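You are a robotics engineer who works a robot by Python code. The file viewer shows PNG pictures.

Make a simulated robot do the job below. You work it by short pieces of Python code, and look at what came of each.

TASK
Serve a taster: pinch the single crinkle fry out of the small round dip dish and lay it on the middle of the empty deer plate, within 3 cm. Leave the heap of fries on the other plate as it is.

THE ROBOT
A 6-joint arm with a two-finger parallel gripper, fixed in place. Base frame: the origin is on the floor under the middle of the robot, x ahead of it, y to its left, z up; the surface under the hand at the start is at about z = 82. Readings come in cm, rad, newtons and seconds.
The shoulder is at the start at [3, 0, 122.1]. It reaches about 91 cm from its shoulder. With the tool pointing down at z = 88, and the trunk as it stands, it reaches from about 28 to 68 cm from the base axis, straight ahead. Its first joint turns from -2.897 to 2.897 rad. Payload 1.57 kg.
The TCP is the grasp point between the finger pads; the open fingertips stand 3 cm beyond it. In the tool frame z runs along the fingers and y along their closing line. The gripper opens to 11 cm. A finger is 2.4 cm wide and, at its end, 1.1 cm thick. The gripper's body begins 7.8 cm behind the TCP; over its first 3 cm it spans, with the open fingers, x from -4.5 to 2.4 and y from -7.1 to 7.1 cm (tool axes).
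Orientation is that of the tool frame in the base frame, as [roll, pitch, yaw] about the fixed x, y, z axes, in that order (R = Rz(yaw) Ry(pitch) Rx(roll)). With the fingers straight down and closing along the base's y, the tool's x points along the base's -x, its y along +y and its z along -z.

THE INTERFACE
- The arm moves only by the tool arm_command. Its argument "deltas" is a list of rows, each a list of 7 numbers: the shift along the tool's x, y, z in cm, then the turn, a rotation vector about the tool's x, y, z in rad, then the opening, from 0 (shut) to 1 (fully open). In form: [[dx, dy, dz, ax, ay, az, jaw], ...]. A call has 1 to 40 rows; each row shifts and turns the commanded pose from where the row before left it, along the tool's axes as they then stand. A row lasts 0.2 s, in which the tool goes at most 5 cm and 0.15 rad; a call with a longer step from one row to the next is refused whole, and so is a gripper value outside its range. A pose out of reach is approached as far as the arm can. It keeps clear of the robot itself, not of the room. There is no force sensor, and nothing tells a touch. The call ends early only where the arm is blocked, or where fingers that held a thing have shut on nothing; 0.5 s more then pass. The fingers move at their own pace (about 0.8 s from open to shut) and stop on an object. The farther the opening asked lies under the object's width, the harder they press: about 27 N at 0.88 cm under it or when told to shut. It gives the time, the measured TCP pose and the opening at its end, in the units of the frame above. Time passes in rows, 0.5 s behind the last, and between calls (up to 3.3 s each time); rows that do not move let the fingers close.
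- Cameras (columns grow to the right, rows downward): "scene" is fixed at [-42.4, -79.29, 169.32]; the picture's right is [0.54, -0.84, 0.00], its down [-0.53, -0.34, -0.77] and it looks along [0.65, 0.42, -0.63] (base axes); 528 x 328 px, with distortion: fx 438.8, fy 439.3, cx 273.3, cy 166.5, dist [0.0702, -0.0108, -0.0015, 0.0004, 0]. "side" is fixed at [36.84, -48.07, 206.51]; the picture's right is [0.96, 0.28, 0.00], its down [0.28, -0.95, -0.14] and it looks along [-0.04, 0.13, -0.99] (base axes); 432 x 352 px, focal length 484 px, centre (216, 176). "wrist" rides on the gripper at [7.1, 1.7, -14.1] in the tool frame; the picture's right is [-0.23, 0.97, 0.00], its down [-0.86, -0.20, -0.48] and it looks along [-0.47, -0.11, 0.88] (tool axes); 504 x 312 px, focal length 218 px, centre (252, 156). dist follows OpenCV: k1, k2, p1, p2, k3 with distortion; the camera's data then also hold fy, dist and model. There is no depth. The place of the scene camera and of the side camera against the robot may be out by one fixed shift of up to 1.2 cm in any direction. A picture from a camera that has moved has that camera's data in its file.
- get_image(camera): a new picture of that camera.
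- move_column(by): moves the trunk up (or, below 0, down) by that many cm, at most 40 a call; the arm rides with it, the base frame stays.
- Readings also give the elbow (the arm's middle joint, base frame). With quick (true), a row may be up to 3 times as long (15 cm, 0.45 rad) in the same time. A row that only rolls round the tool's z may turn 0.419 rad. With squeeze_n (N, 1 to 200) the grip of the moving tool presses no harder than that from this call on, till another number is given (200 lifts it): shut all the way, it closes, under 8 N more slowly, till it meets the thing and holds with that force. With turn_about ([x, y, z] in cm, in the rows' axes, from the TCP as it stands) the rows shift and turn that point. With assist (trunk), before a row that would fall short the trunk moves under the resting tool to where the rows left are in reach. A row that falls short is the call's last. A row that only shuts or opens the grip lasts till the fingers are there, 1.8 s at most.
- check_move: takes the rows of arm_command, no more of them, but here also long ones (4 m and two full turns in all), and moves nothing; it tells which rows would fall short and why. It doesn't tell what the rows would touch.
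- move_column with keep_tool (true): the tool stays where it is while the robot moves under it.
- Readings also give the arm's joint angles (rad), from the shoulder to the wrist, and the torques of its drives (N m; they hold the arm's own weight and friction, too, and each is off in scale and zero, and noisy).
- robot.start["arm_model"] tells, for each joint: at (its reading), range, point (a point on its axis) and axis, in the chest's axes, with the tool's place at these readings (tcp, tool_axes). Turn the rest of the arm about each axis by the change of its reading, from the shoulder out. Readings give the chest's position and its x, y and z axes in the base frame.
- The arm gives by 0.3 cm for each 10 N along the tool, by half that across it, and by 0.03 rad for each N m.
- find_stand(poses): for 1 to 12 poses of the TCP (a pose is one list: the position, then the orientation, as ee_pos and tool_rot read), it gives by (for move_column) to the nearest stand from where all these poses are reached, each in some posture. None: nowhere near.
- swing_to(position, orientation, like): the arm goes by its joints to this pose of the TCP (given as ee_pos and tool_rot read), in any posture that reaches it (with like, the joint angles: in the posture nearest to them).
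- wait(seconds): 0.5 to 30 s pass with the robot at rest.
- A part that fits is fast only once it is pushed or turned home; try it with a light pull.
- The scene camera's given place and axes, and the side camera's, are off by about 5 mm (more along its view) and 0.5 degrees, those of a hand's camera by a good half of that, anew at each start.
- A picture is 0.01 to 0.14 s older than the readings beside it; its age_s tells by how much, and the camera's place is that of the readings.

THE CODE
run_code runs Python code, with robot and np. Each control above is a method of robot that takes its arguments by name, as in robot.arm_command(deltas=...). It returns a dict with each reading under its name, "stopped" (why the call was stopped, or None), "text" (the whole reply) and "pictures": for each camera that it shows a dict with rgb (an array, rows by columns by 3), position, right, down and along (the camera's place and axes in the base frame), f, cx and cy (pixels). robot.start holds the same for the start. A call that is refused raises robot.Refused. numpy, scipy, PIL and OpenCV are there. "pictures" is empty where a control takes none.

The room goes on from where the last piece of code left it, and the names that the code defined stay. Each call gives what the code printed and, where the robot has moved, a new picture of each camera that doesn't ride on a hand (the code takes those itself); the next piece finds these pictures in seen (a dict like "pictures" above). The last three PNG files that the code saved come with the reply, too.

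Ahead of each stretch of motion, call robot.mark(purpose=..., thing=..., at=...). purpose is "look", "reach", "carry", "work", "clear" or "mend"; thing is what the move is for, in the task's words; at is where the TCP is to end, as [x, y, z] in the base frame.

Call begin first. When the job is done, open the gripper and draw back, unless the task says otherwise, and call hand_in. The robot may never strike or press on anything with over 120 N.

Request:
begin()

```text
The code runs in /workdir/runs/start0.
clock: 0.0
ee_pos: [31.5, -29.13, 107.5]
tool_rot: [3.141, 0.001, -3.141]
width: 11.01
joint angles: [0.796, 0.389, 0.0, 2.002, -0.229, 0.874, -1.025]
joint torques: [-0.34, -13.6, 0.22, -7.46, -0.14, 0.13, -0.28]
elbow: [14.47, -11.49, 152.33]
trunk travel left (down, up): [-21.4, 37.6]
chest position: [-0.01, 0.05, 122.19]
chest axes: [[1.0, 0.0, 0.0], [0.0, 1.0, 0.0], [0.0, 0.0, 1.0]]
at 0 s; pictures: scene, side
```

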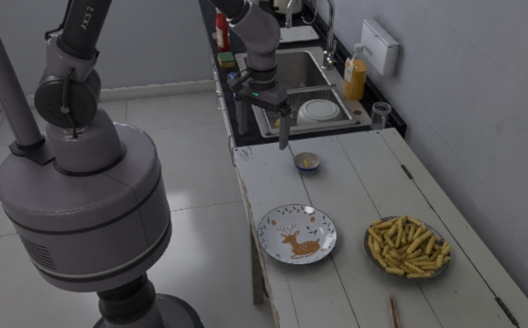

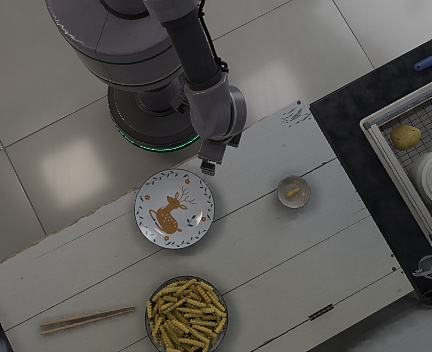

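```python
from PIL import Image
import cv2
print(robot.start.keys())
print(robot.start['text'])
print(robot.start['arm_model'])
P={}
for c in ['scene','side','wrist']:
    r=robot.get_image(camera=c)
    P[c]=r['pictures'][c]
    print(c,{k:v for k,v in P[c].items() if k!='rgb'})
def up(img,box,s,name):
    x0,y0,x1,y1=box
    im=Image.fromarray(img[y0:y1,x0:x1]).resize(((x1-x0)*s,(y1-y0)*s),Image.BICUBIC)
    im.save(name)
up(P['scene']['rgb'],(230,120,470,300),5,'a.png')
up(P['side']['rgb'],(120,150,330,270),6,'b.png')
up(P['wrist']['rgb'],(0,0,504,312),2,'c.png')
```

```text
dict_keys(['stopped', 'text', 'clock', 'ee_pos', 'tool_rot', 'width', 'joint angles', 'joint torques', 'elbow', 'trunk travel left (down, up)', 'chest position', 'chest axes', 'pictures', 'arm_model'])
clock: 0.0
ee_pos: [31.5, -29.13, 107.5]
tool_rot: [3.141, 0.001, -3.141]
width: 11.01
joint angles: [0.796, 0.389, 0.0, 2.002, -0.229, 0.874, -1.025]
joint torques: [-0.34, -13.6, 0.22, -7.46, -0.14, 0.13, -0.28]
elbow: [14.47, -11.49, 152.33]
trunk travel left (down, up): [-21.4, 37.6]
chest position: [-0.01, 0.05, 122.19]
chest axes: [[1.0, 0.0, 0.0], [0.0, 1.0, 0.0], [0.0, 0.0, 1.0]]
{'at': [0.79517, 0.38903, 0.0, 2.00207, -0.22951, 0.87389, -1.02468], 'range': [[-2.86234, 2.86234], [-1.46608, 2.05949], [0.0, 0.0], [0.03491, 2.56563], [-2.86234, 2.86234], [-2.86234, 2.86234], [-3.00197, 3.00197]], 'point': [[3.0, 0.0, -16.19], [3.0, 0.0, 0.0], [5.73, -2.79, 9.53], [14.48, -11.71, 30.37], [21.19, -18.55, 25.44], [31.48, -29.04, 9.69], [31.48, -29.04, 2.69]], 'axis': [[0.0, 0.0, -1.0], [0.714, 0.7001, 0.0], [0.0, 0.0, 0.0], [0.714, 0.7001, 0.0], [0.4774, -0.4869, -0.7314], [0.74, 0.4497, -0.5001], [0.0001, -0.0001, -1.0]], 'slides': [False, False, False, False, False, False, False], 'tcp': [31.48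, -29.04, -14.61], 'tool_axes': [[-1.0, 0.0, -0.0001], [0.0, 1.0, -0.0001], [0.0001, -0.0001, -1.0]]}
scene {'position': array([-42.4 , -79.29, 169.32]), 'right': array([ 0.5437, -0.8393,  0.    ]), 'down': array([-0.5316, -0.3444, -0.7738]), 'along': array([ 0.6495,  0.4207, -0.6334]), 'f': 438.8, 'cx': 273.3, 'cy': 166.5, 'fy': 439.3, 'dist': array([ 0.0702, -0.0108, -0.0015,  0.0004,  0.    ]), 'model': 'radial', 'age_s': 0.071}
side {'position': array([ 36.84, -48.07, 206.51]), 'right': array([0.9592, 0.2826, 0.    ]), 'down': array([ 0.2799, -0.9501, -0.1378]), 'along': array([-0.0389,  0.1322, -0.9905]), 'f': 483.6, 'cx': 216.0, 'cy': 176.0, 'age_s': 0.096}
wrist {'position': array([ 24.3 , -27.38, 121.47]), 'right': array([ 2.272e-01,  9.738e-01, -3.000e-04]), 'down': array([ 0.8555, -0.1994,  0.4779]), 'along': array([ 0.4654, -0.1089, -0.8784]), 'f': 218.3, 'cx': 252.0, 'cy': 156.0, 'age_s': 0.033}
at 0 s; pictures: a.png, b.png, c.png
```

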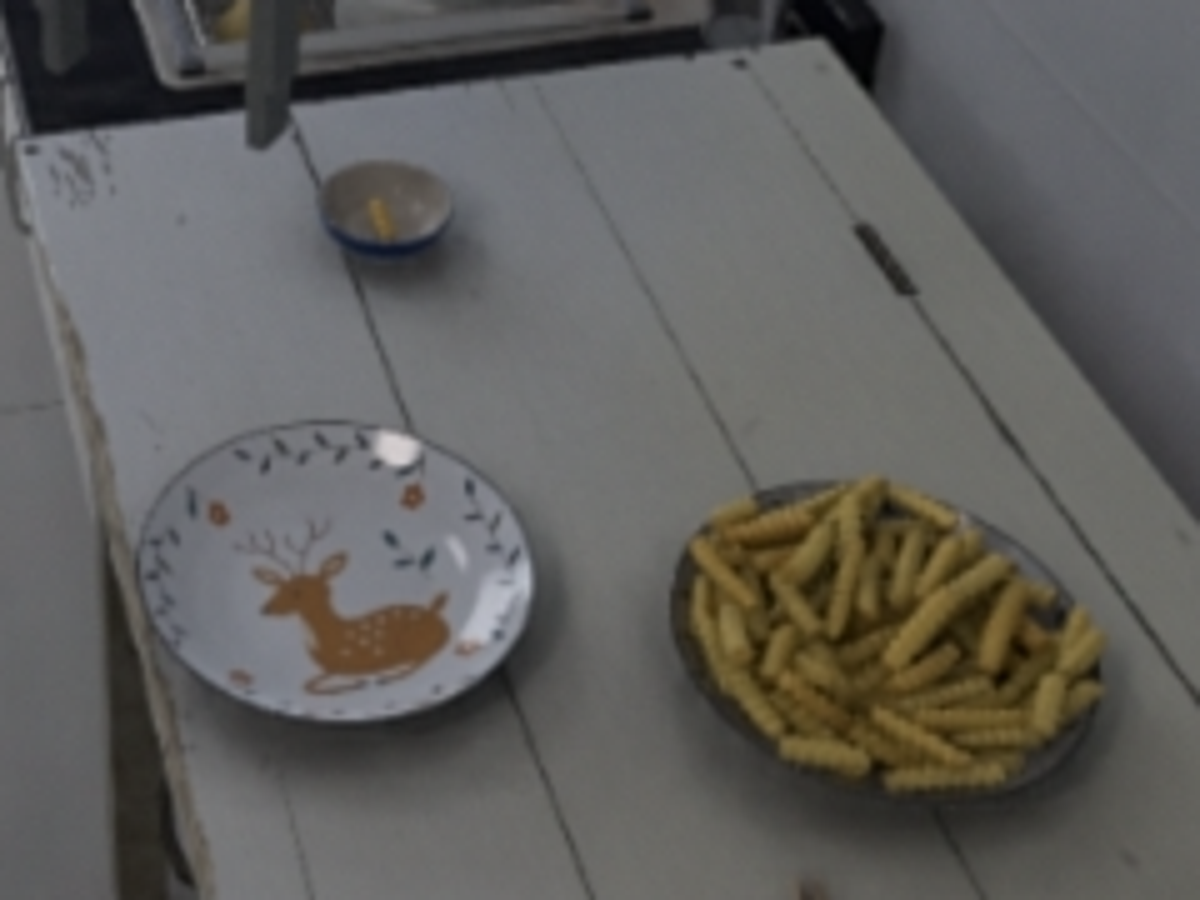

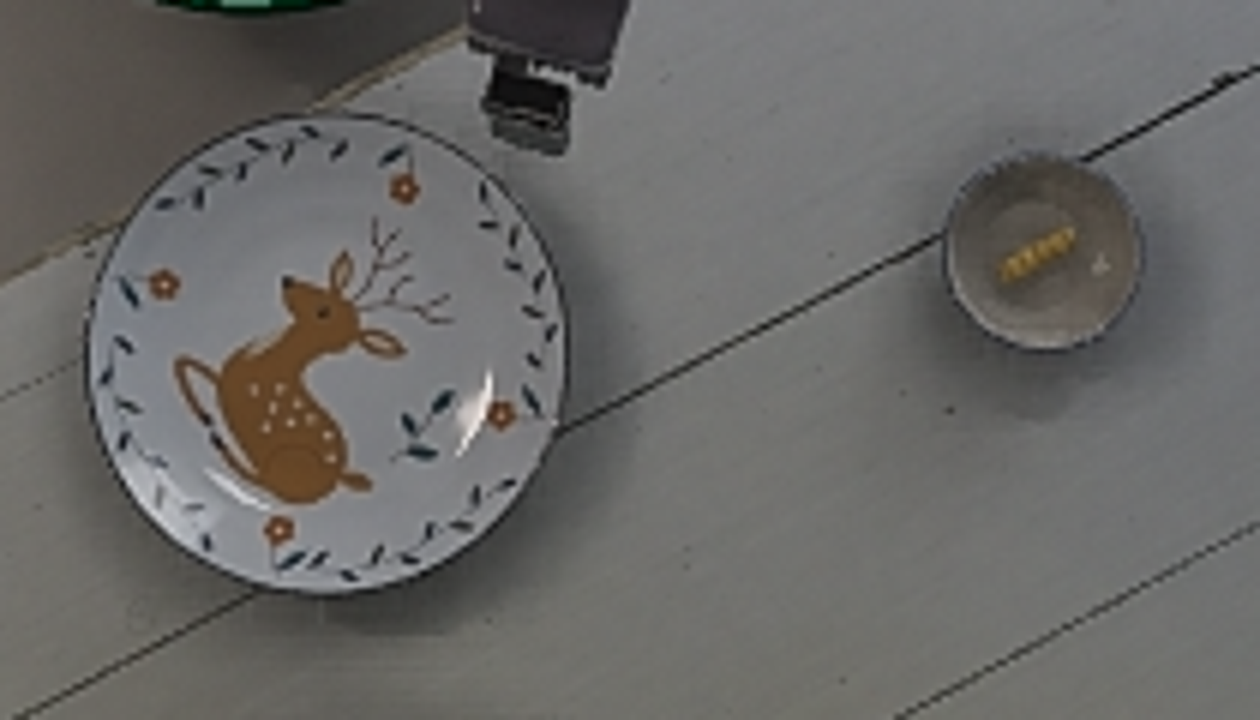

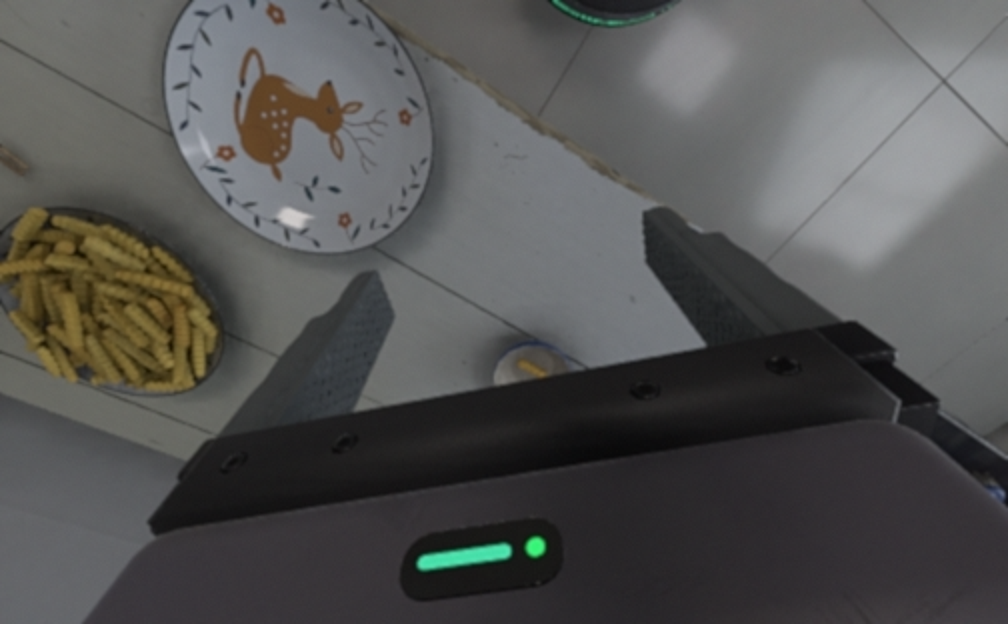

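```python
def ray(p,u,v):
    if 'dist' in p:
        K=np.array([[p['f'],0,p['cx']],[0,p['fy'],p['cy']],[0,0,1]])
        x,y=cv2.undistortPoints(np.array([[[u,v]]],float),K,np.array(p['dist']))[0,0]
    else:
        x,y=(u-p['cx'])/p['f'],(v-p['cy'])/p['f']
    d=p['along']+x*p['right']+y*p['down']
    return np.array(p['position']),d/np.linalg.norm(d)
def proj(p,X):
    X=np.atleast_2d(X)-p['position']
    c=np.stack([X@p['right'],X@p['down'],X@p['along']],1)
    K=np.array([[p['f'],0,p['cx']],[0,p.get('fy',p['f']),p['cy']],[0,0,1]])
    return cv2.projectPoints(c,np.zeros(3),np.zeros(3),K,np.array(p.get('dist',np.zeros(5)),float))[0][:,0]
def onz(p,u,v,z):
    o,d=ray(p,u,v); return o+d*(z-o[2])/d[2]
def tri(obs):
    A=np.zeros((3,3));b=np.zeros(3);R=[]
    for p,u,v in obs:
        o,d=ray(p,u,v);M=np.eye(3)-np.outer(d,d);A+=M;b+=M@o;R.append((o,M))
    X=np.linalg.solve(A,b)
    return X.round(2),[round(float(np.linalg.norm(M@(X-o))),2) for o,M in R]
S=lambda x,y:(P['scene'],230+x/5-.5,120+y/5-.5)
D=lambda x,y:(P['side'],120+x/6-.5,150+y/6-.5)
W=lambda x,y:(P['wrist'],x/2-.5,y/2-.5)
F={'fry':[S(381,220),D(1038,254),W(533,369)],
'dish':[S(386,202),D(1043,251)],
'fl1':[S(219,513),D(404,188),W(405,117)],
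'fl2':[S(413,495),D(500,414),W(345,219)],
'fl3':[S(468,649),D(279,529),W(226,153)],
'fl4':[S(241,678),D(163,284),W(276,14)],
'eye':[S(297,594),D(322,313),W(331,110)],
'plate':[S(337,570),D(327,354)],
'speck':[S(475,291),D(950,410)],
}
for k,v in F.items(): print(k,tri(v),tri(v[:2]), tri(v[1:]) if len(v)>2 else '')
up(P['scene']['rgb'],(285,142,329,180),22,'a.png')
up(P['side']['rgb'],(272,170,316,214),20,'b.png')
up(P['wrist']['rgb'],(240,160,296,200),18,'c.png')
```

```text
fry (array([ 51.65, -30.37,  84.01]), [0.11, 0.32, 0.41]) (array([ 51.89, -30.13,  83.88]), [0.04, 0.04]) (array([ 51.77, -30.4 ,  83.64]), [0.35, 0.35])
dish (array([ 51.92, -30.27,  85.36]), [0.14, 0.14]) (array([ 51.92, -30.27,  85.36]), [0.14, 0.14]) 
fl1 (array([ 25.27, -35.38,  84.45]), [0.13, 0.31, 0.21]) (array([ 25.33, -35.21,  84.18]), [0.18, 0.18]) (array([ 25.33, -35.25,  85.87]), [0.08, 0.08])
fl2 (array([ 31.88, -43.3 ,  84.41]), [0.18, 0.22, 0.12]) (array([ 31.98, -43.24,  84.29]), [0.18, 0.18]) (array([ 31.82, -43.15,  84.75]), [0.13, 0.13])
fl3 (array([ 24.47, -50.55,  84.15]), [0.19, 0.28, 0.14]) (array([ 24.48, -50.49,  83.98]), [0.22, 0.22]) (array([ 24.51, -50.26,  84.86]), [0.02, 0.02])
fl4 (array([ 16.77, -42.13,  84.2 ]), [0.15, 0.31, 0.21]) (array([ 16.73, -42.03,  84.05]), [0.21, 0.21]) (array([ 16.96, -41.9 ,  85.23]), [0.13, 0.13])
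eye (array([ 23.46, -41.28,  83.39]), [0.14, 0.22, 0.1]) (array([ 23.45, -41.22,  83.29]), [0.17, 0.17]) (array([ 23.5 , -41.11,  84.13]), [0.03, 0.03])
plate (array([ 24.39, -42.95,  85.29]), [0.21, 0.21]) (array([ 24.39, -42.95,  85.29]), [0.21, 0.21]) 
speck (array([ 50.21, -37.56,  82.79]), [0.13, 0.13]) (array([ 50.21, -37.56,  82.79]), [0.13, 0.13])
at 0 s; pictures: a.png, b.png, c.png
```

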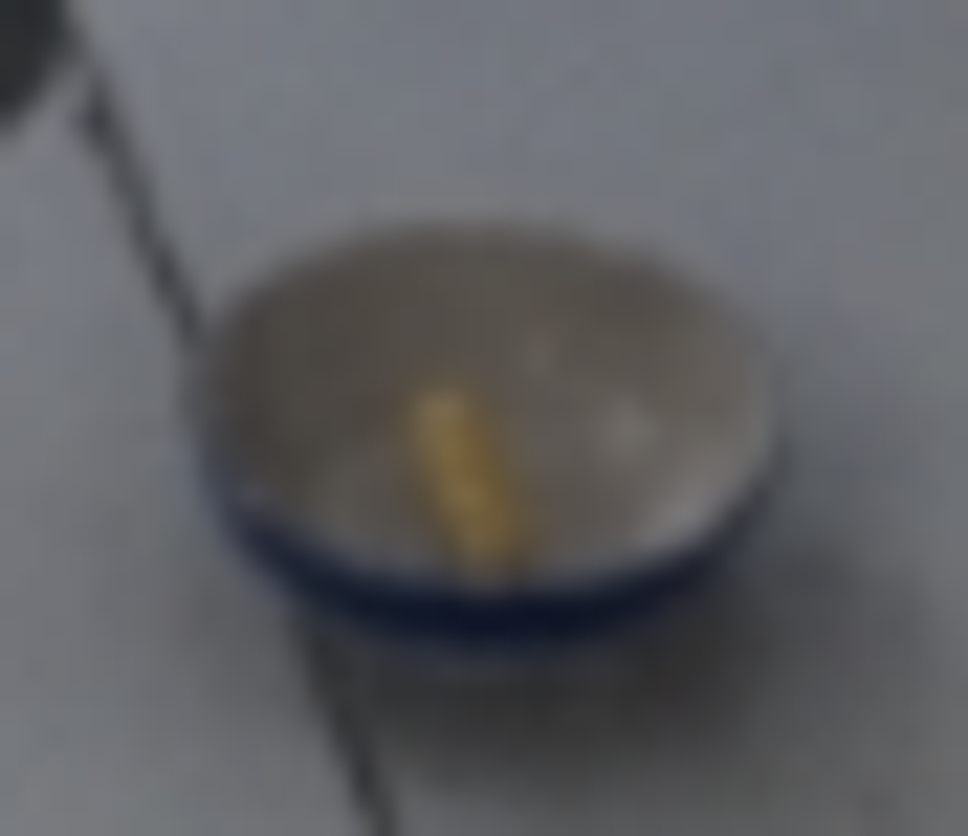

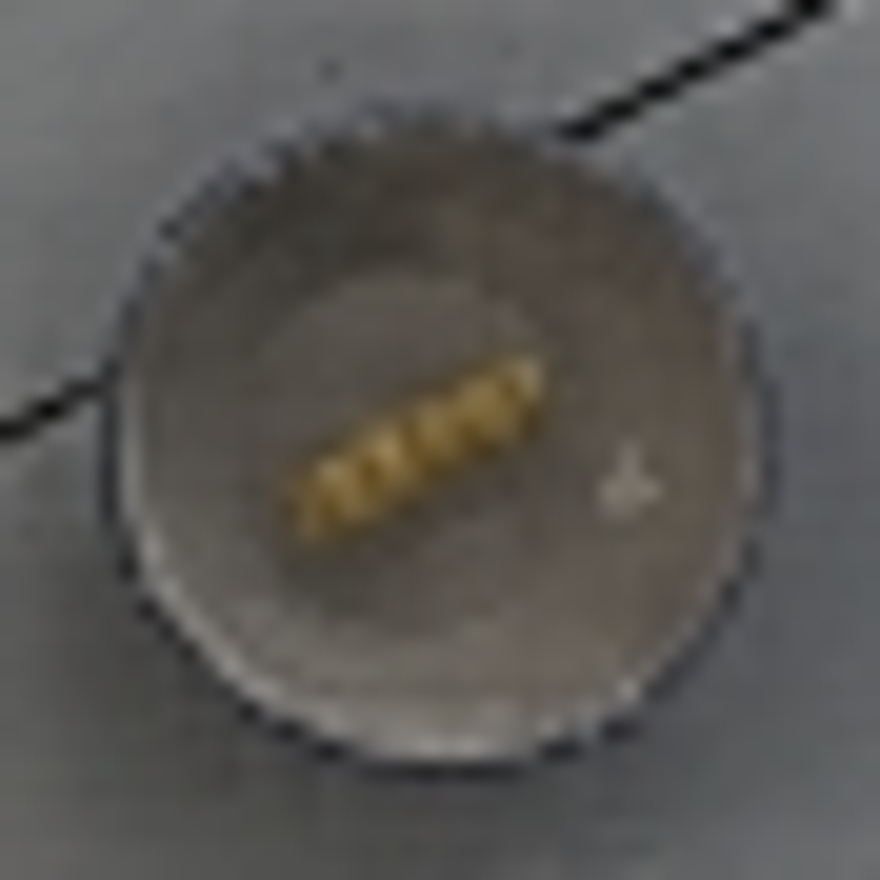

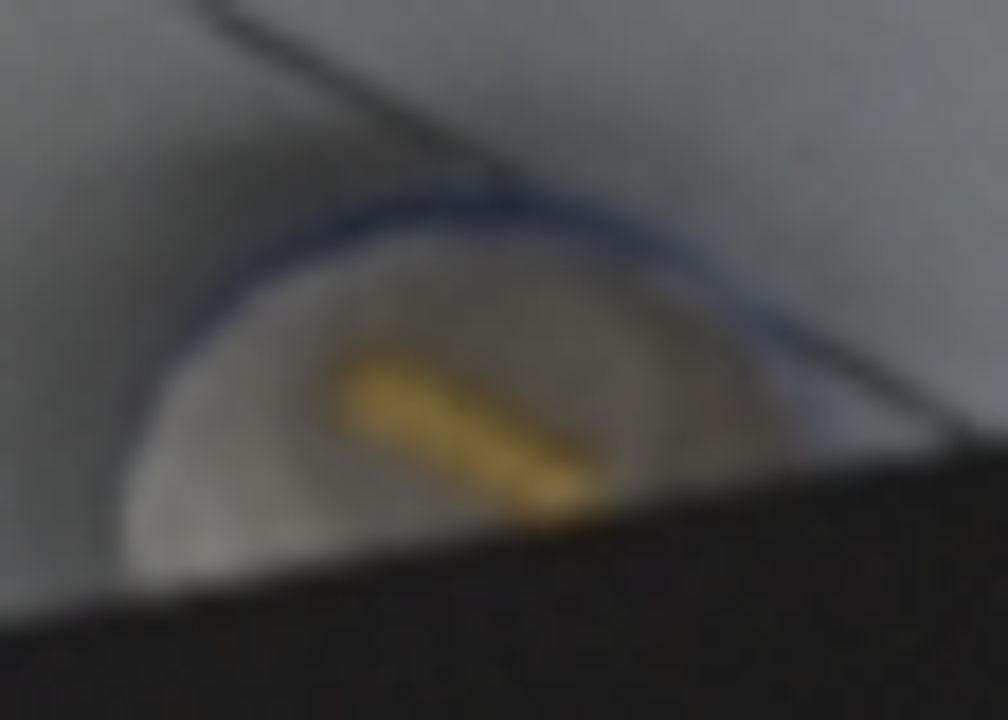

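```python
from scipy.spatial.transform import Rotation as Rot
def avgpic(c,n=6):
    L=[robot.get_image(camera=c) for _ in range(n)]
    p=dict(L[-1]['pictures'][c]); p['rgb']=np.mean([l['pictures'][c]['rgb'].astype(float) for l in L],0).round().astype(np.uint8)
    return p
W0=avgpic('wrist'); S0=avgpic('scene'); D0=avgpic('side')
def Rdown(deg): return Rot.from_euler('z',deg,degrees=True)*Rot.from_matrix(np.diag([-1.,1,-1]))
st=robot.start
def pose(s): return np.array(s['ee_pos'],float),Rot.from_euler('xyz',s['tool_rot'])
def rows_from(p0,R0,ps,Rs,js):
    rows=[];p,R=p0,R0
    for q,Q,j in zip(ps,Rs,js):
        rows.append([*R.inv().apply(q-p),*(R.inv()*Q).as_rotvec(),float(j)]);p,R=q,Q
    return [[float(x) for x in r] for r in rows]
def ease(n):
    t=np.arange(1,n+1)/n; return 3*t**2-2*t**3
def line(s,p1,R1,j0,j1,n):
    p0,R0=pose(s); p1=np.array(p1,float); e=ease(n)
    rv=np.zeros(3) if R1 is None else (R0.inv()*R1).as_rotvec()
    return rows_from(p0,R0,[p0+(p1-p0)*a for a in e],[R0*Rot.from_rotvec(rv*a) for a in e],[j0+(j1-j0)*a for a in e])
tgt=[51.7,-30.3,97]
rows=line(st,tgt,Rdown(43.7),1,0.23,11)
ck=robot.check_move(deltas=rows);print(ck['text'])
print(robot.find_stand(poses=[[51.7,-30.3,86,*Rdown(43.7).as_euler('xyz')],[24.4,-43,86,*Rdown(15).as_euler('xyz')]])['text'])
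```

```text
every row is in reach
by: -10.0
at 0 s; pictures: scene, side
```

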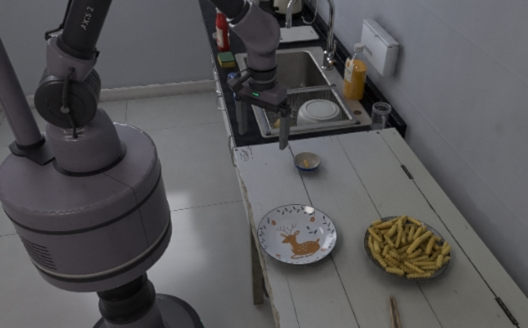

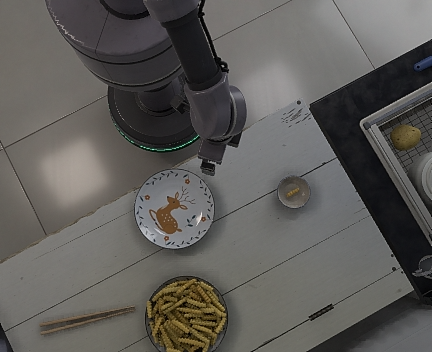

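```python
p0,R0=pose(st)
for yaw2 in [43.7,15]:
    rr=rows_from(p0,R0,[np.array(x) for x in [tgt,[51.7,-30.3,85.3],[51.7,-30.3,95],[24.4,-43,94],[24.4,-43,85.3],[24.4,-43,102]]],[Rdown(43.7)]*3+[Rdown(yaw2)]*3,[.2]*6)
    print(robot.check_move(deltas=rr)['text'])
for ps in [[51.7,-30.3,86,*Rdown(43.7).as_euler('xyz')],[24.4,-43,86,*Rdown(15).as_euler('xyz')],[24.4,-43,86,*Rdown(43.7).as_euler('xyz')]]:
    print(robot.find_stand(poses=[ps])['text'])
```

```text
every row is in reach
every row is in reach
by: -10.0
by: 0.0
by: 0.0
at 0 s; pictures: scene, side
```

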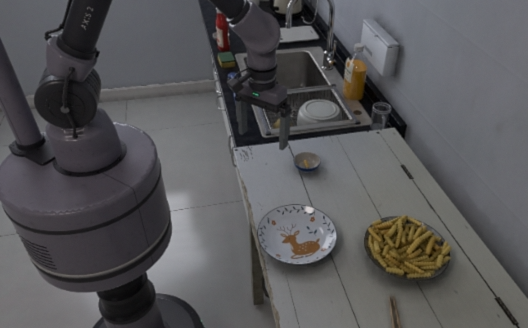

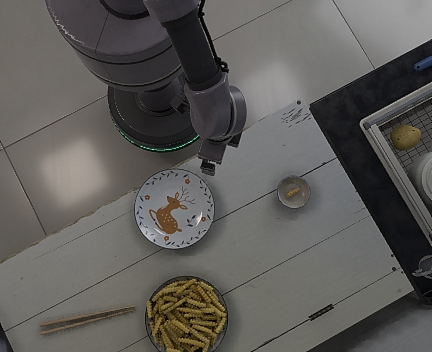

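```python
tgt=[51.7,-30.3,96]
robot.mark(purpose="reach",thing="the single crinkle fry in the dip dish",at=tgt)
s=robot.arm_command(deltas=line(st,tgt,Rdown(43.7),1,0.23,11))
print(s['text'])
W1=avgpic('wrist'); S1=avgpic('scene'); D1=avgpic('side'); s1=s
print({k:v for k,v in W1.items() if k!='rgb'})
up(W1['rgb'],(0,0,504,312),2,'a.png')
up(W1['rgb'],(192,50,312,170),8,'b.png')
up(S1['rgb'],(270,90,350,180),11,'c.png')
```

```text
clock: 3.0
ee_pos: [51.6, -30.26, 95.97]
tool_rot: [3.141, 0.003, -2.378]
width: 2.39
joint angles: [0.557, 0.99, 0.0, 1.281, -0.271, 1.018, -1.595]
joint torques: [-0.41, -21.47, 0.29, -7.79, -0.09, 0.1, -0.25]
elbow: [28.9, -16.27, 137.83]
joints allow a turn about the tool's z of: [4.538, -1.396]
trunk travel left (down, up): [-21.4, 37.6]
chest position: [-0.01, 0.04, 122.19]
chest axes: [[1.0, 0.0, 0.0], [0.0, 1.0, 0.0001], [0.0, -0.0001, 1.0]]
{'position': array([ 45.35, -34.01, 110.  ]), 'right': array([-0.5105,  0.8599, -0.    ]), 'down': array([0.7549, 0.4481, 0.4788]), 'along': array([ 0.4118,  0.2445, -0.8779]), 'f': 218.3, 'cx': 252.0, 'cy': 156.0, 'age_s': 0.029}
at 3 s; pictures: scene, side, a.png, b.png, c.png
```

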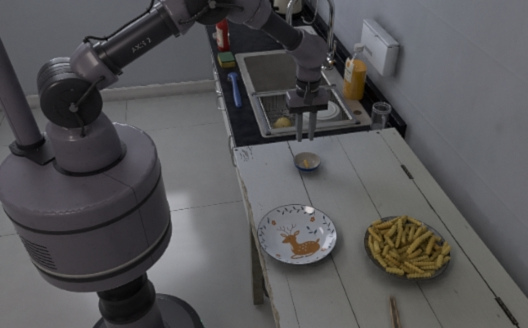

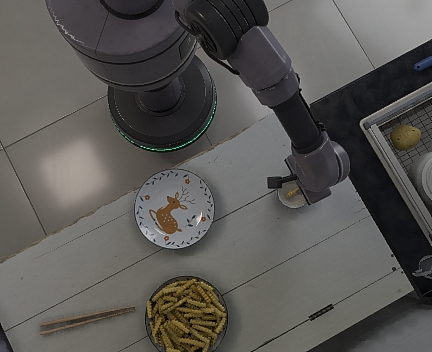

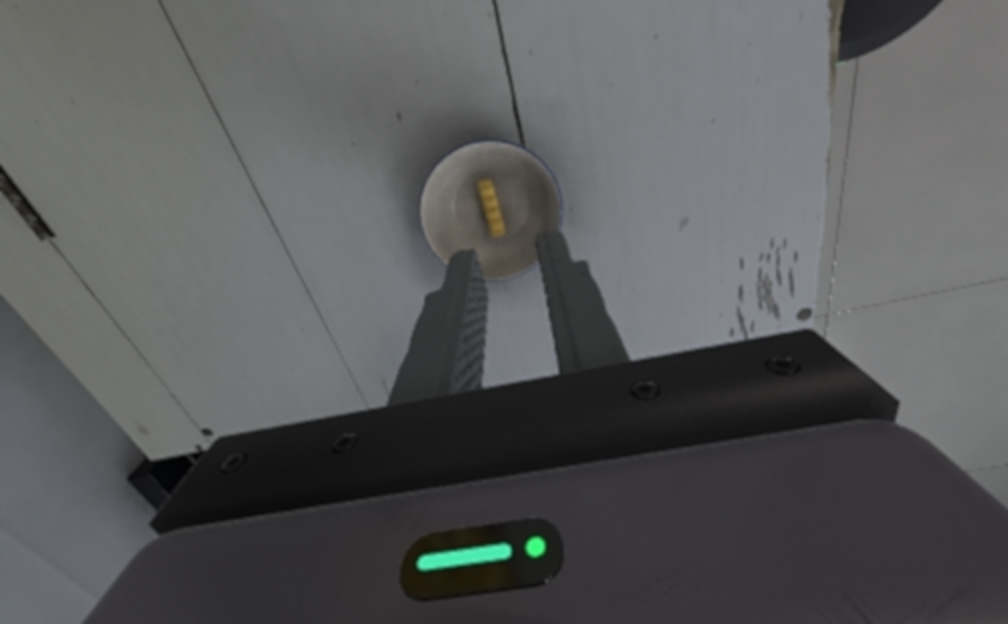

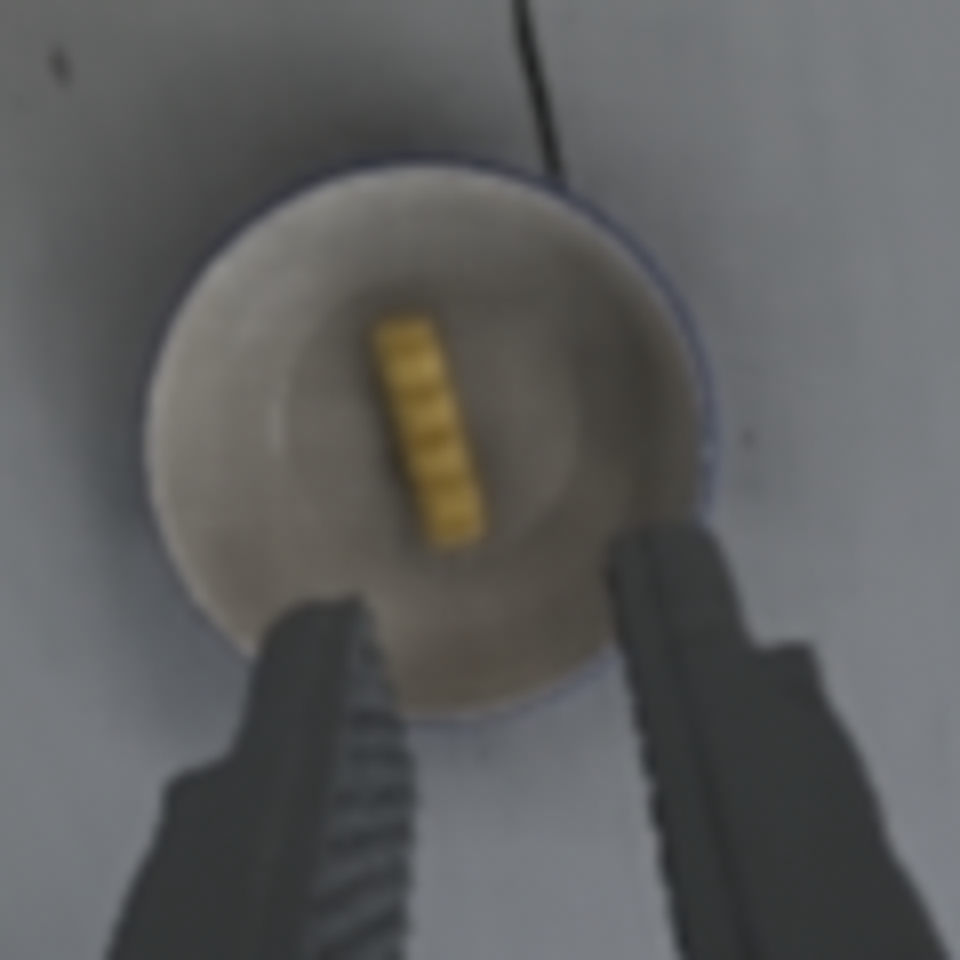

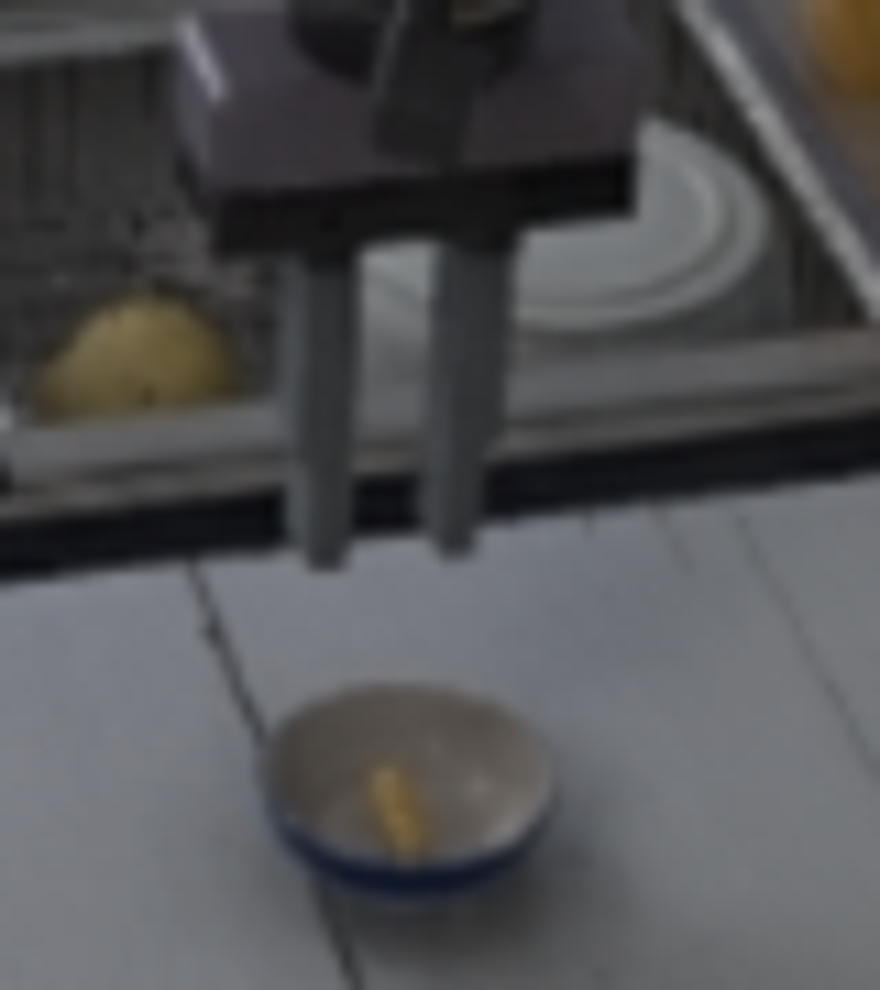

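```python
def frycen(p,X,r=22):
    u,v=proj(p,X)[0]; u,v=int(u),int(v)
    im=p['rgb'][v-r:v+r+1,u-r:u+r+1].astype(float)
    y=im[...,0]-im[...,2]
    lo=np.median(y[y>0]) ; hi=np.percentile(y,99.5)
    w=np.clip((y-(lo+.35*(hi-lo)))/(.3*(hi-lo)),0,1)
    vv,uu=np.mgrid[v-r:v+r+1,u-r:u+r+1]
    return (w*uu).sum()/w.sum(),(w*vv).sum()/w.sum(),(uu[w>0],vv[w>0],w[w>0])
X=np.array([51.7,-30.3,83.9])
O={}
for n,p,r in [('W0',W0,12),('W1',W1,24),('S0',S0,9),('D0',D0,11)]:
    u,v,(uu,vv,w)=frycen(p,X,r);O[n]=(p,u,v)
    pts=np.array([onz(p,a,b,83.8) for a,b in zip(uu,vv)])[:,:2]
    C=np.cov(pts.T,aweights=w);ev,E=np.linalg.eigh(C)
    print(n,u,v,onz(p,u,v,83.8),np.degrees(np.arctan(E[1,1]/E[0,1])),np.sqrt(12*ev))
for ks in [('W0','W1'),('S0','W1'),('S0','D0'),('W0','W1','S0','D0')]: print(ks,tri([O[k] for k in ks]))
Wb=lambda x,y:(W1,x/2-.5,y/2-.5)
print('speck2',tri([(W0,633/2-.5,298/2-.5),Wb(684,223)]))
print('speck',tri([S(475,291),D(950,410),Wb(399,116.5)]))
def overlay(p,box,sc,pts,name):
    x0,y0,x1,y1=box
    im=np.array(Image.fromarray(np.clip(p['rgb'][y0:y1,x0:x1]*1.6,0,255).astype(np.uint8)).resize(((x1-x0)*sc,(y1-y0)*sc),Image.BICUBIC))
    if len(pts):
      for u,v in proj(p,np.array(pts)):
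        cv2.circle(im,(int((u+.5-x0)*sc),int((v+.5-y0)*sc)),3,(255,0,0),-1)
    Image.fromarray(im).save(name)
def tips(s):
    p,R=pose(s);w=s['width']/2
    return [p+R.apply([x,sg*(w+t),3]) for x in(-1.2,0,1.2) for sg in(-1,1) for t in (0,1.1)]
overlay(W1,(202,90,312,200),9,tips(s1),'a.png')
overlay(S1,(285,110,325,150),22,tips(s1),'b.png')
overlay(S0,(225,95,305,160),12,tips(st),'c.png')
```

```text
W0 265.5419282301134 183.86999906305633 [ 51.43078923 -30.78791571  83.8       ] 44.23523008243545 [1.08350405 3.16614169]
W1 245.46748578524281 103.30324815371546 [ 51.80707811 -31.0933068   83.8       ] 44.95411445632836 [0.8661925  3.31459444]
S0 305.7378419452887 163.09574468085103 [ 52.16699134 -30.03572421  83.8       ] 41.201443995508086 [1.16778985 3.27022327]
D0 292.3763152319751 191.88637808064405 [ 51.8588007  -30.11156007  83.8       ] 46.04608669466383 [0.90171763 3.27352589]
('W0', 'W1') (array([ 52.06, -30.93,  82.87]), [0.07, 0.07])
('S0', 'W1') (array([ 51.42, -30.86,  84.65]), [0.38, 0.38])
('S0', 'D0') (array([ 51.83, -30.18,  84.09]), [0.03, 0.03])
('W0', 'W1', 'S0', 'D0') (array([ 51.61, -30.6 ,  84.17]), [0.4, 0.54, 0.31, 0.48])
speck2 (array([ 46.74, -19.22,  81.46]), [0.04, 0.04])
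speck (array([ 50.11, -37.78,  83.09]), [0.12, 0.31, 0.32])
at 3 s; pictures: a.png, b.png, c.png
```

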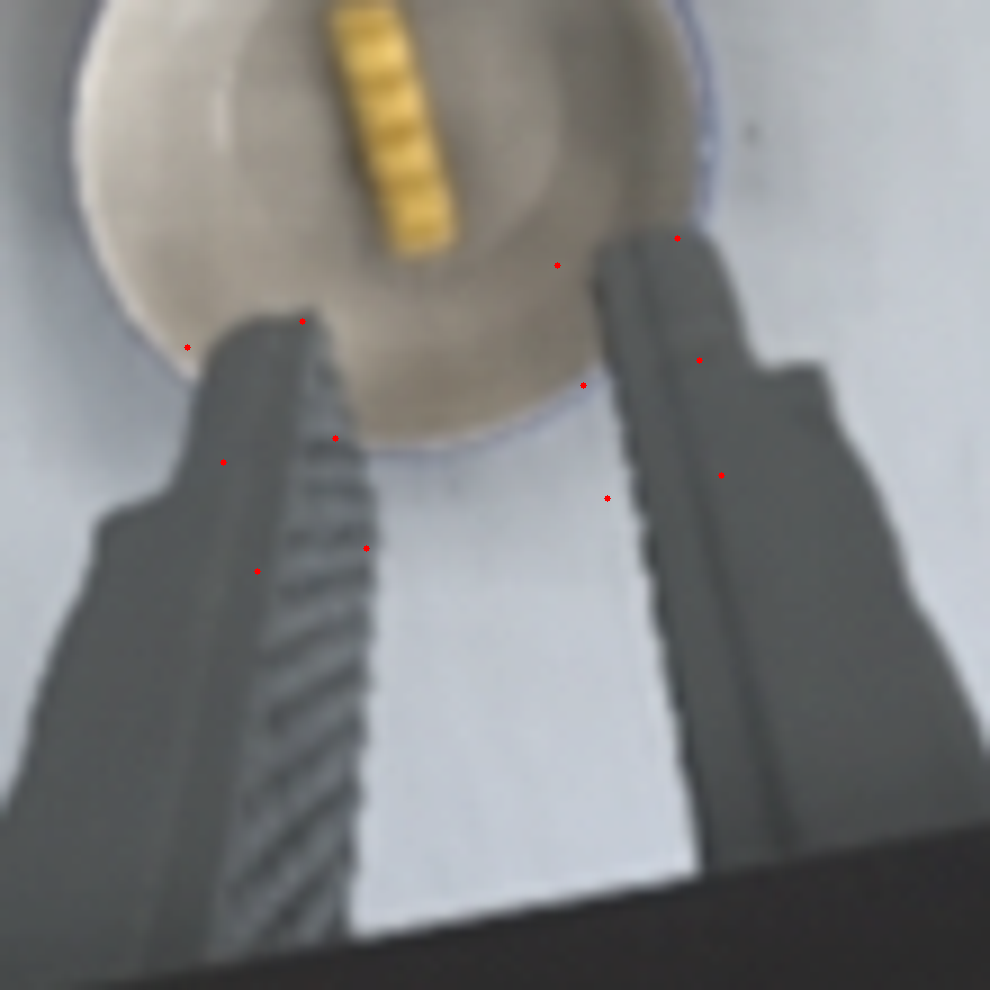

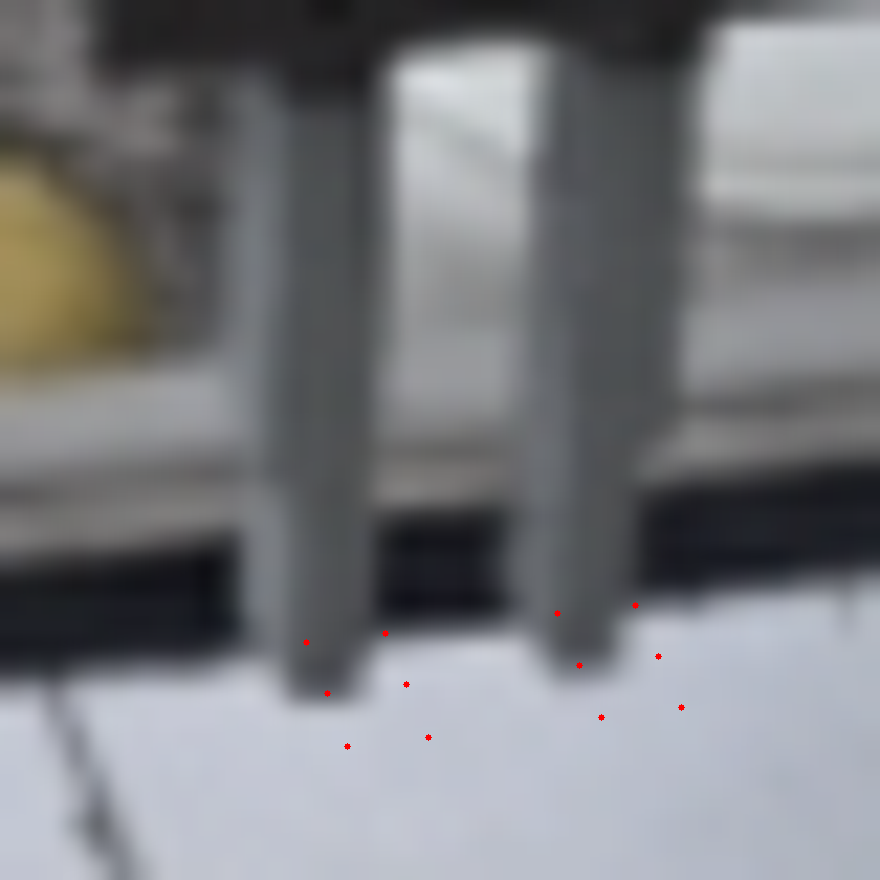

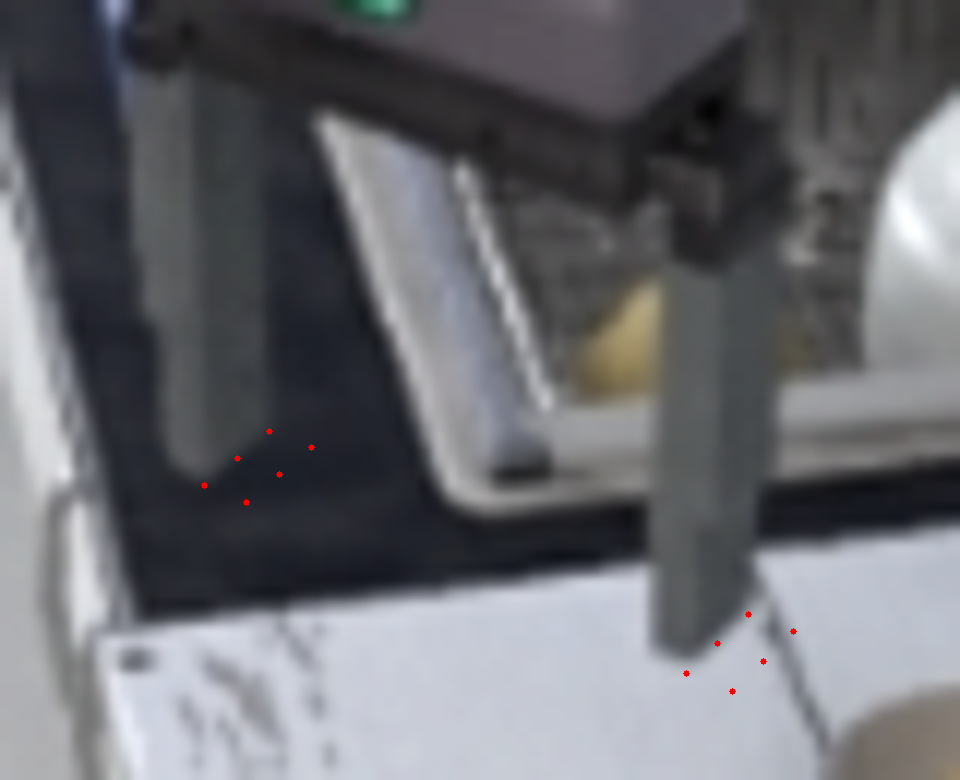

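```python
def blob(p,u,v,r=3,mode='dark'):
    for it in range(3):
        ui,vi=int(round(u)),int(round(v))
        im=p['rgb'][max(vi-r,0):vi+r+1,ui-r:ui+r+1].astype(float)
        y=-im.mean(2) if mode=='dark' else im[...,0]-im[...,2]
        b=np.median(np.r_[y[0],y[-1],y[:,0],y[:,-1]]); y=y-b
        w=np.clip(y-.35*y.max(),0,None)
        vv,uu=np.mgrid[max(vi-r,0):vi+r+1,ui-r:ui+r+1]
        u,v=(w*uu).sum()/w.sum(),(w*vv).sum()/w.sum()
    return u,v,y.max()
C={'S':S0,'D':D0,'W0':W0,'W1':W1}
obs=[]
def add(name,cam,u,v,r=3,mode='dark',sig=.4):
    if r: 
        u2,v2,c=blob(C[cam],u,v,r,mode); print(name,cam,round(u2,1),round(v2,1),'d',round(u2-u,1),round(v2-v,1),'c',round(c));u,v=u2,v2
    obs.append((name,cam,u,v,sig))
for k in ['fl1','fl2','fl3','fl4']:
    for cam,o in zip(['S','D','W0'],F[k]): add(k,cam,o[1],o[2],6 if cam=='W0' else 4,'or')
for cam,k in [('S','S0'),('D','D0'),('W0','W0'),('W1','W1')]: add('fry',cam,O[k][1],O[k][2],0,sig=.6)
add('sp','S',*S(475,291)[1:],2);add('sp','D',*D(950,410)[1:],2);add('sp','W1',*Wb(399,116.5)[1:],4)
add('sp2','S',*S(181,218)[1:],2);add('sp2','W0',316,148.5,3);add('sp2','W1',*Wb(684,223)[1:],5)
add('sc1','S',*S(32,150)[1:],2);add('sc1','W1',*Wb(805,314)[1:],5);add('sc1','D',298.5,102,2)
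add('sc2','S',*S(740,64)[1:],2);add('sc2','W1',*Wb(207,432)[1:],3);add('sc2','D',393,269,2)
up(np.clip(D0['rgb']*1.5,0,255).astype(np.uint8),(260,85,420,290),5,'a.png')
overlay(W0,(160,90,370,180),5,tips(st),'b.png')
```

```text
fl1 S 273.2 222.3 d -0.1 0.2 c 41
fl1 D 186.9 181.0 d 0.1 0.1 c 48
fl1 W0 202.1 58.1 d 0.1 0.1 c 44
fl2 S 312.1 218.9 d -0.0 0.4 c 49
fl2 D 203.1 218.7 d 0.2 0.2 c 49
fl2 W0 171.9 109.8 d -0.1 0.8 c 43
fl3 S 315.5 246.2 d -7.6 -3.1 c 41
fl3 D 166.1 237.9 d 0.1 0.2 c 60
fl3 W0 112.5 76.1 d 0.0 0.1 c 61
fl4 S 277.8 255.1 d 0.1 -0.0 c 26
fl4 D 146.9 197.0 d 0.2 0.1 c 50
fl4 W0 137.4 6.7 d -0.1 0.2 c 61
sp S 319.2 174.4 d -5.3 -3.3 c 14
sp D 278.0 218.0 d 0.1 0.2 c 40
sp W1 199.1 57.8 d 0.1 0.0 c 26
sp2 S 265.7 163.6 d 0.0 0.5 c 14
sp2 W0 315.7 149.1 d -0.3 0.6 c 18
sp2 W1 341.4 110.9 d -0.1 -0.1 c 21
sc1 S 235.8 149.6 d -0.1 0.1 c 57
sc1 W1 401.8 156.5 d -0.2 0.0 c 74
sc1 D 298.3 102.2 d -0.2 0.2 c 98
sc2 S 377.5 132.3 d -0.0 -0.0 c 50
sc2 W1 102.9 215.6 d -0.1 0.1 c 73
sc2 D 393.5 268.6 d 0.5 -0.4 c 66
at 3 s; pictures: a.png, b.png
```

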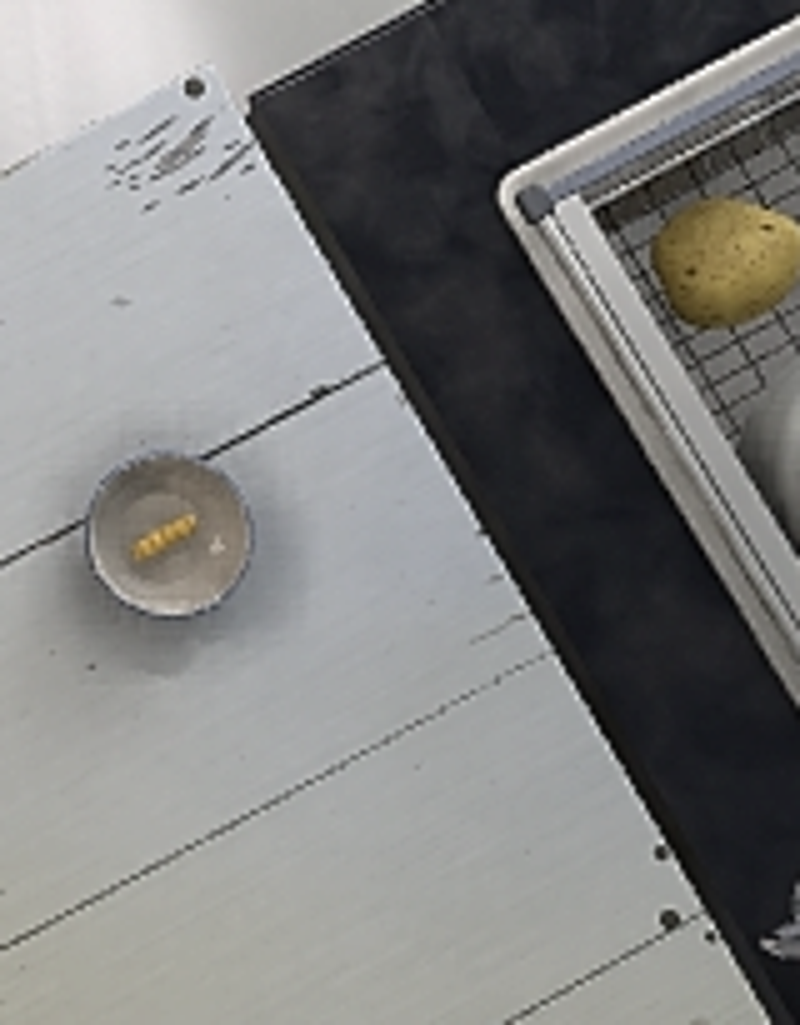

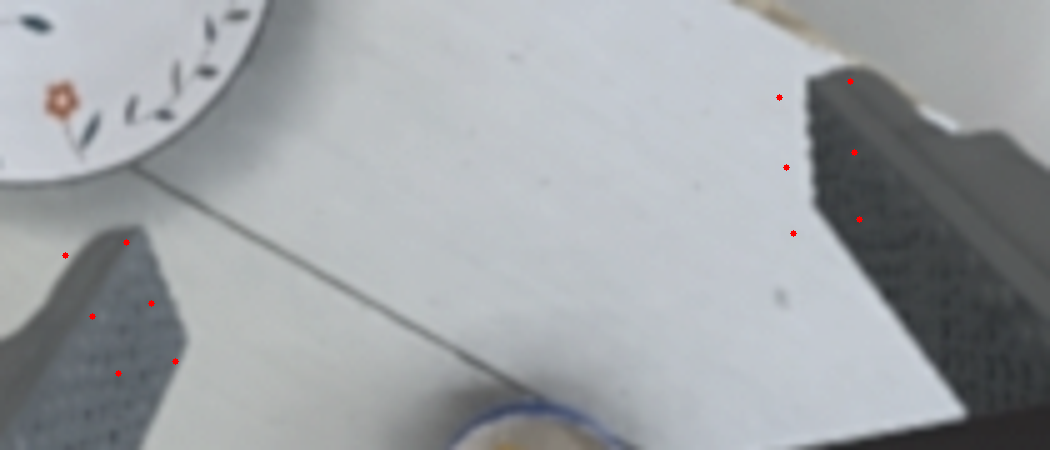

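```python
from scipy.optimize import least_squares
obs=[o for o in obs if (o[0],o[1]) not in [('fl3','S'),('sp','S')]]
add('fl3','S',*S(468,649)[1:],0,sig=.6);add('sp','S',*S(475,292)[1:],0,sig=.6);add('sp2','D',283.7,144.8,2)
for cam,o in zip(['S','D','W0'],F['eye']): add('eye',cam,o[1]+.1,o[2]+.2,0,sig=.6)
ST={'W0':st,'W1':s1}
# finger observations: cam, state, x sign, y sign, outward offset, u,v,sig
fo=[]
for xs,ys,a,b in [(1,-1,141,226),(-1,-1,188,343),(1,1,808,78),(-1,1,815,205)]: fo.append(('W0',st,xs,ys,0,160+a/5-.5,90+b/5-.5,.7))
for xs,ys,a,b in [(1,-1,318,306),(1,1,594,245)]: fo.append(('W1',s1,xs,ys,0,202+a/9-.5,90+b/9-.5,.7))
for ys,a,b in [(1,325,703),(-1,582,678)]: fo.append(('S',s1,1,ys,.45,285+a/22-.5,110+b/22-.5,.5))
for ys,a,b in [(1,185,474),(-1,675,657)]: fo.append(('S',st,1,ys,.45,225+a/12-.5,95+b/12-.5,.6))
def corr(p,x,extra=np.zeros(3)):
    q=dict(p);M=np.stack([p['right'],p['down'],p['along']],1)
    q['position']=p['position']+M@x[:3]+extra;M=M@Rot.from_rotvec(x[3:6]).as_matrix()
    q['right'],q['down'],q['along']=M.T;return q
def BA(table=('sp','sp2','sc1','sc2')):
    names=sorted({o[0] for o in obs})
    X0=np.array([tri([(C[o[1]],o[2],o[3]) for o in obs if o[0]==n])[0] for n in names])
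    def cams(x): return {k:(corr(p,x[0:6],x[18:21]) if k=='S' else corr(p,x[6:12],x[18:21]) if k=='D' else corr(p,x[12:18])) for k,p in C.items()}
    def res(x):
        c=cams(x);X=dict(zip(names,x[25:].reshape(-1,3)));r=[]
        for n,k,u,v,sg in obs: r+=list((proj(c[k],X[n])[0]-[u,v])/sg)
        for k,s,xs,ys,t,u,v,sg in fo:
            p,R=pose(s);r+=list((proj(c[k],p+R.apply([xs*(1.2+x[21]),ys*(s['width']/2+t+x[22]),3+x[23]]))[0]-[u,v])/sg)
        r+=list(x[:24]/np.array([.4,.4,.8,.007,.007,.007]*2+[.25,.25,.35,.005,.005,.005]+[.6]*3+[.1,.15,.05]))
        r+=[(X[n][2]-x[24])/.05 for n in table]
        return np.array(r)
    sol=least_squares(res,np.r_[np.zeros(24),82,X0.ravel()],x_scale='jac')
    sd=np.sqrt(np.diag(np.linalg.inv(sol.jac.T@sol.jac)))
    print('chi2',2*sol.cost,len(sol.fun)-len(sol.x));print(sol.x[:24].round(3));print('table',sol.x[24],sd[24])
    X=dict(zip(names,sol.x[25:].reshape(-1,3)))
    for i,n in enumerate(names): print(n,X[n].round(2),sd[25+3*i:28+3*i].round(2))
    return sol,cams(sol.x),X
sol,CC,XX=BA()
```

```text
sp2 D 283.7 145.0 d -0.0 0.2 c 28
chi2 26.164830734402898 57
[ 0.017  0.154  0.041 -0.     0.003  0.001  0.038  0.174 -0.373 -0.003
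  0.001 -0.003 -0.309  0.237 -0.028 -0.004  0.002 -0.     0.051 -0.518
 -0.129 -0.081  0.105  0.004]
table 81.95837973233644 0.16185438853259163
eye [ 23.82 -42.06  82.6 ] [0.13 0.12 0.24]
fl1 [ 25.62 -36.09  83.69] [0.1  0.09 0.21]
fl2 [ 32.39 -44.14  83.63] [0.11 0.11 0.19]
fl3 [ 24.84 -51.44  83.57] [0.12 0.14 0.2 ]
fl4 [ 17.06 -42.94  83.61] [0.13 0.12 0.19]
fry [ 52.31 -31.09  83.42] [0.11 0.07 0.26]
sc1 [47.74 -7.19 81.97] [0.08 0.12 0.17]
sc2 [ 82.31 -42.39  81.95] [0.19 0.12 0.17]
sp [ 50.79 -38.36  81.96] [0.08 0.08 0.17]
sp2 [ 47.06 -19.54  81.95] [0.07 0.07 0.16]
at 3 s; pictures: none, as the robot has not moved
```

```python
def fitcircle(ob,x0):
    def res(x): return [np.linalg.norm(onz(CC[k],u,v,x[2])[:2]-x[:2])-x[3] for k,u,v in ob]
    r=least_squares(res,x0);print(r.x.round(2),np.round(r.fun,2));return r.x
w1=lambda a,b:('W1',192+a/8-.5,50+b/8-.5)
d0=lambda a,b:('D',272+a/20-.5,170+b/20-.5)
w0=lambda a,b:('W0',240+a/18-.5,160+b/18-.5)
s0=lambda a,b:('S',285+a/22-.5,142+b/22-.5)
rim=fitcircle([w1(146,440),w1(430,160),w1(708,420),w1(450,718),d0(112,450),d0(440,768),d0(768,440),d0(420,110),s0(470,222),s0(195,400),s0(778,415),s0(500,595),w0(122,530),w0(490,225)],[52,-31,85,4])
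flo=fitcircle([w1(283,420),w1(580,415),w1(535,525),w1(320,325),d0(400,272),d0(420,640),d0(260,350),w0(655,380),w0(285,460),w0(600,290)],[52,-31,82.6,2.3])
pl=fitcircle([('S',*S(a,b)[1:]) for a,b in [(136,570),(330,421),(535,580),(345,721)]]+[('D',*D(a,b)[1:]) for a,b in [(85,355),(328,113),(570,350),(328,595)]]+[('W0',*W(a,b)[1:]) for a,b in [(164,80),(433,140),(325,253)]],[25,-43,85,10])
def circ(c): return [[c[0]+c[3]*np.cos(a),c[1]+c[3]*np.sin(a),c[2]] for a in np.linspace(0,6.28,24)]
for a,b in [(372,322),(432,315),(432,552),(487,538)]: print(onz(CC['W1'],*w1(a,b)[1:],83.4))
overlay(CC['W1'],(192,50,312,170),8,circ(rim)+circ(flo),'a.png')
overlay(CC['S'],(285,142,329,180),22,circ(rim)+circ(flo),'b.png')
overlay(CC['W0'],(240,160,296,200),18,circ(rim)+circ(flo),'c.png')
```

```text
[ 52.41 -31.08  84.82   4.16] [-0.02  0.01 -0.02 -0.01 -0.02 -0.02  0.02  0.08  0.04 -0.11 -0.06  0.04
  0.06  0.01]
[ 52.35 -31.09  82.81   2.33] [ 0.02 -0.02  0.01 -0.07  0.06  0.03  0.01 -0.09  0.01  0.04]
[ 24.72 -43.7   85.43  10.07] [ 0.02  0.08  0.05  0.01  0.05 -0.01  0.08  0.02 -0.08 -0.1  -0.13]
[ 51.37411047 -32.68652286  83.4       ]
[ 50.82631557 -31.96536066  83.4       ]
[ 54.02813285 -30.12224513  83.4       ]
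[ 53.38009604 -29.4862056   83.4       ]
at 3 s; pictures: a.png, b.png, c.png
```

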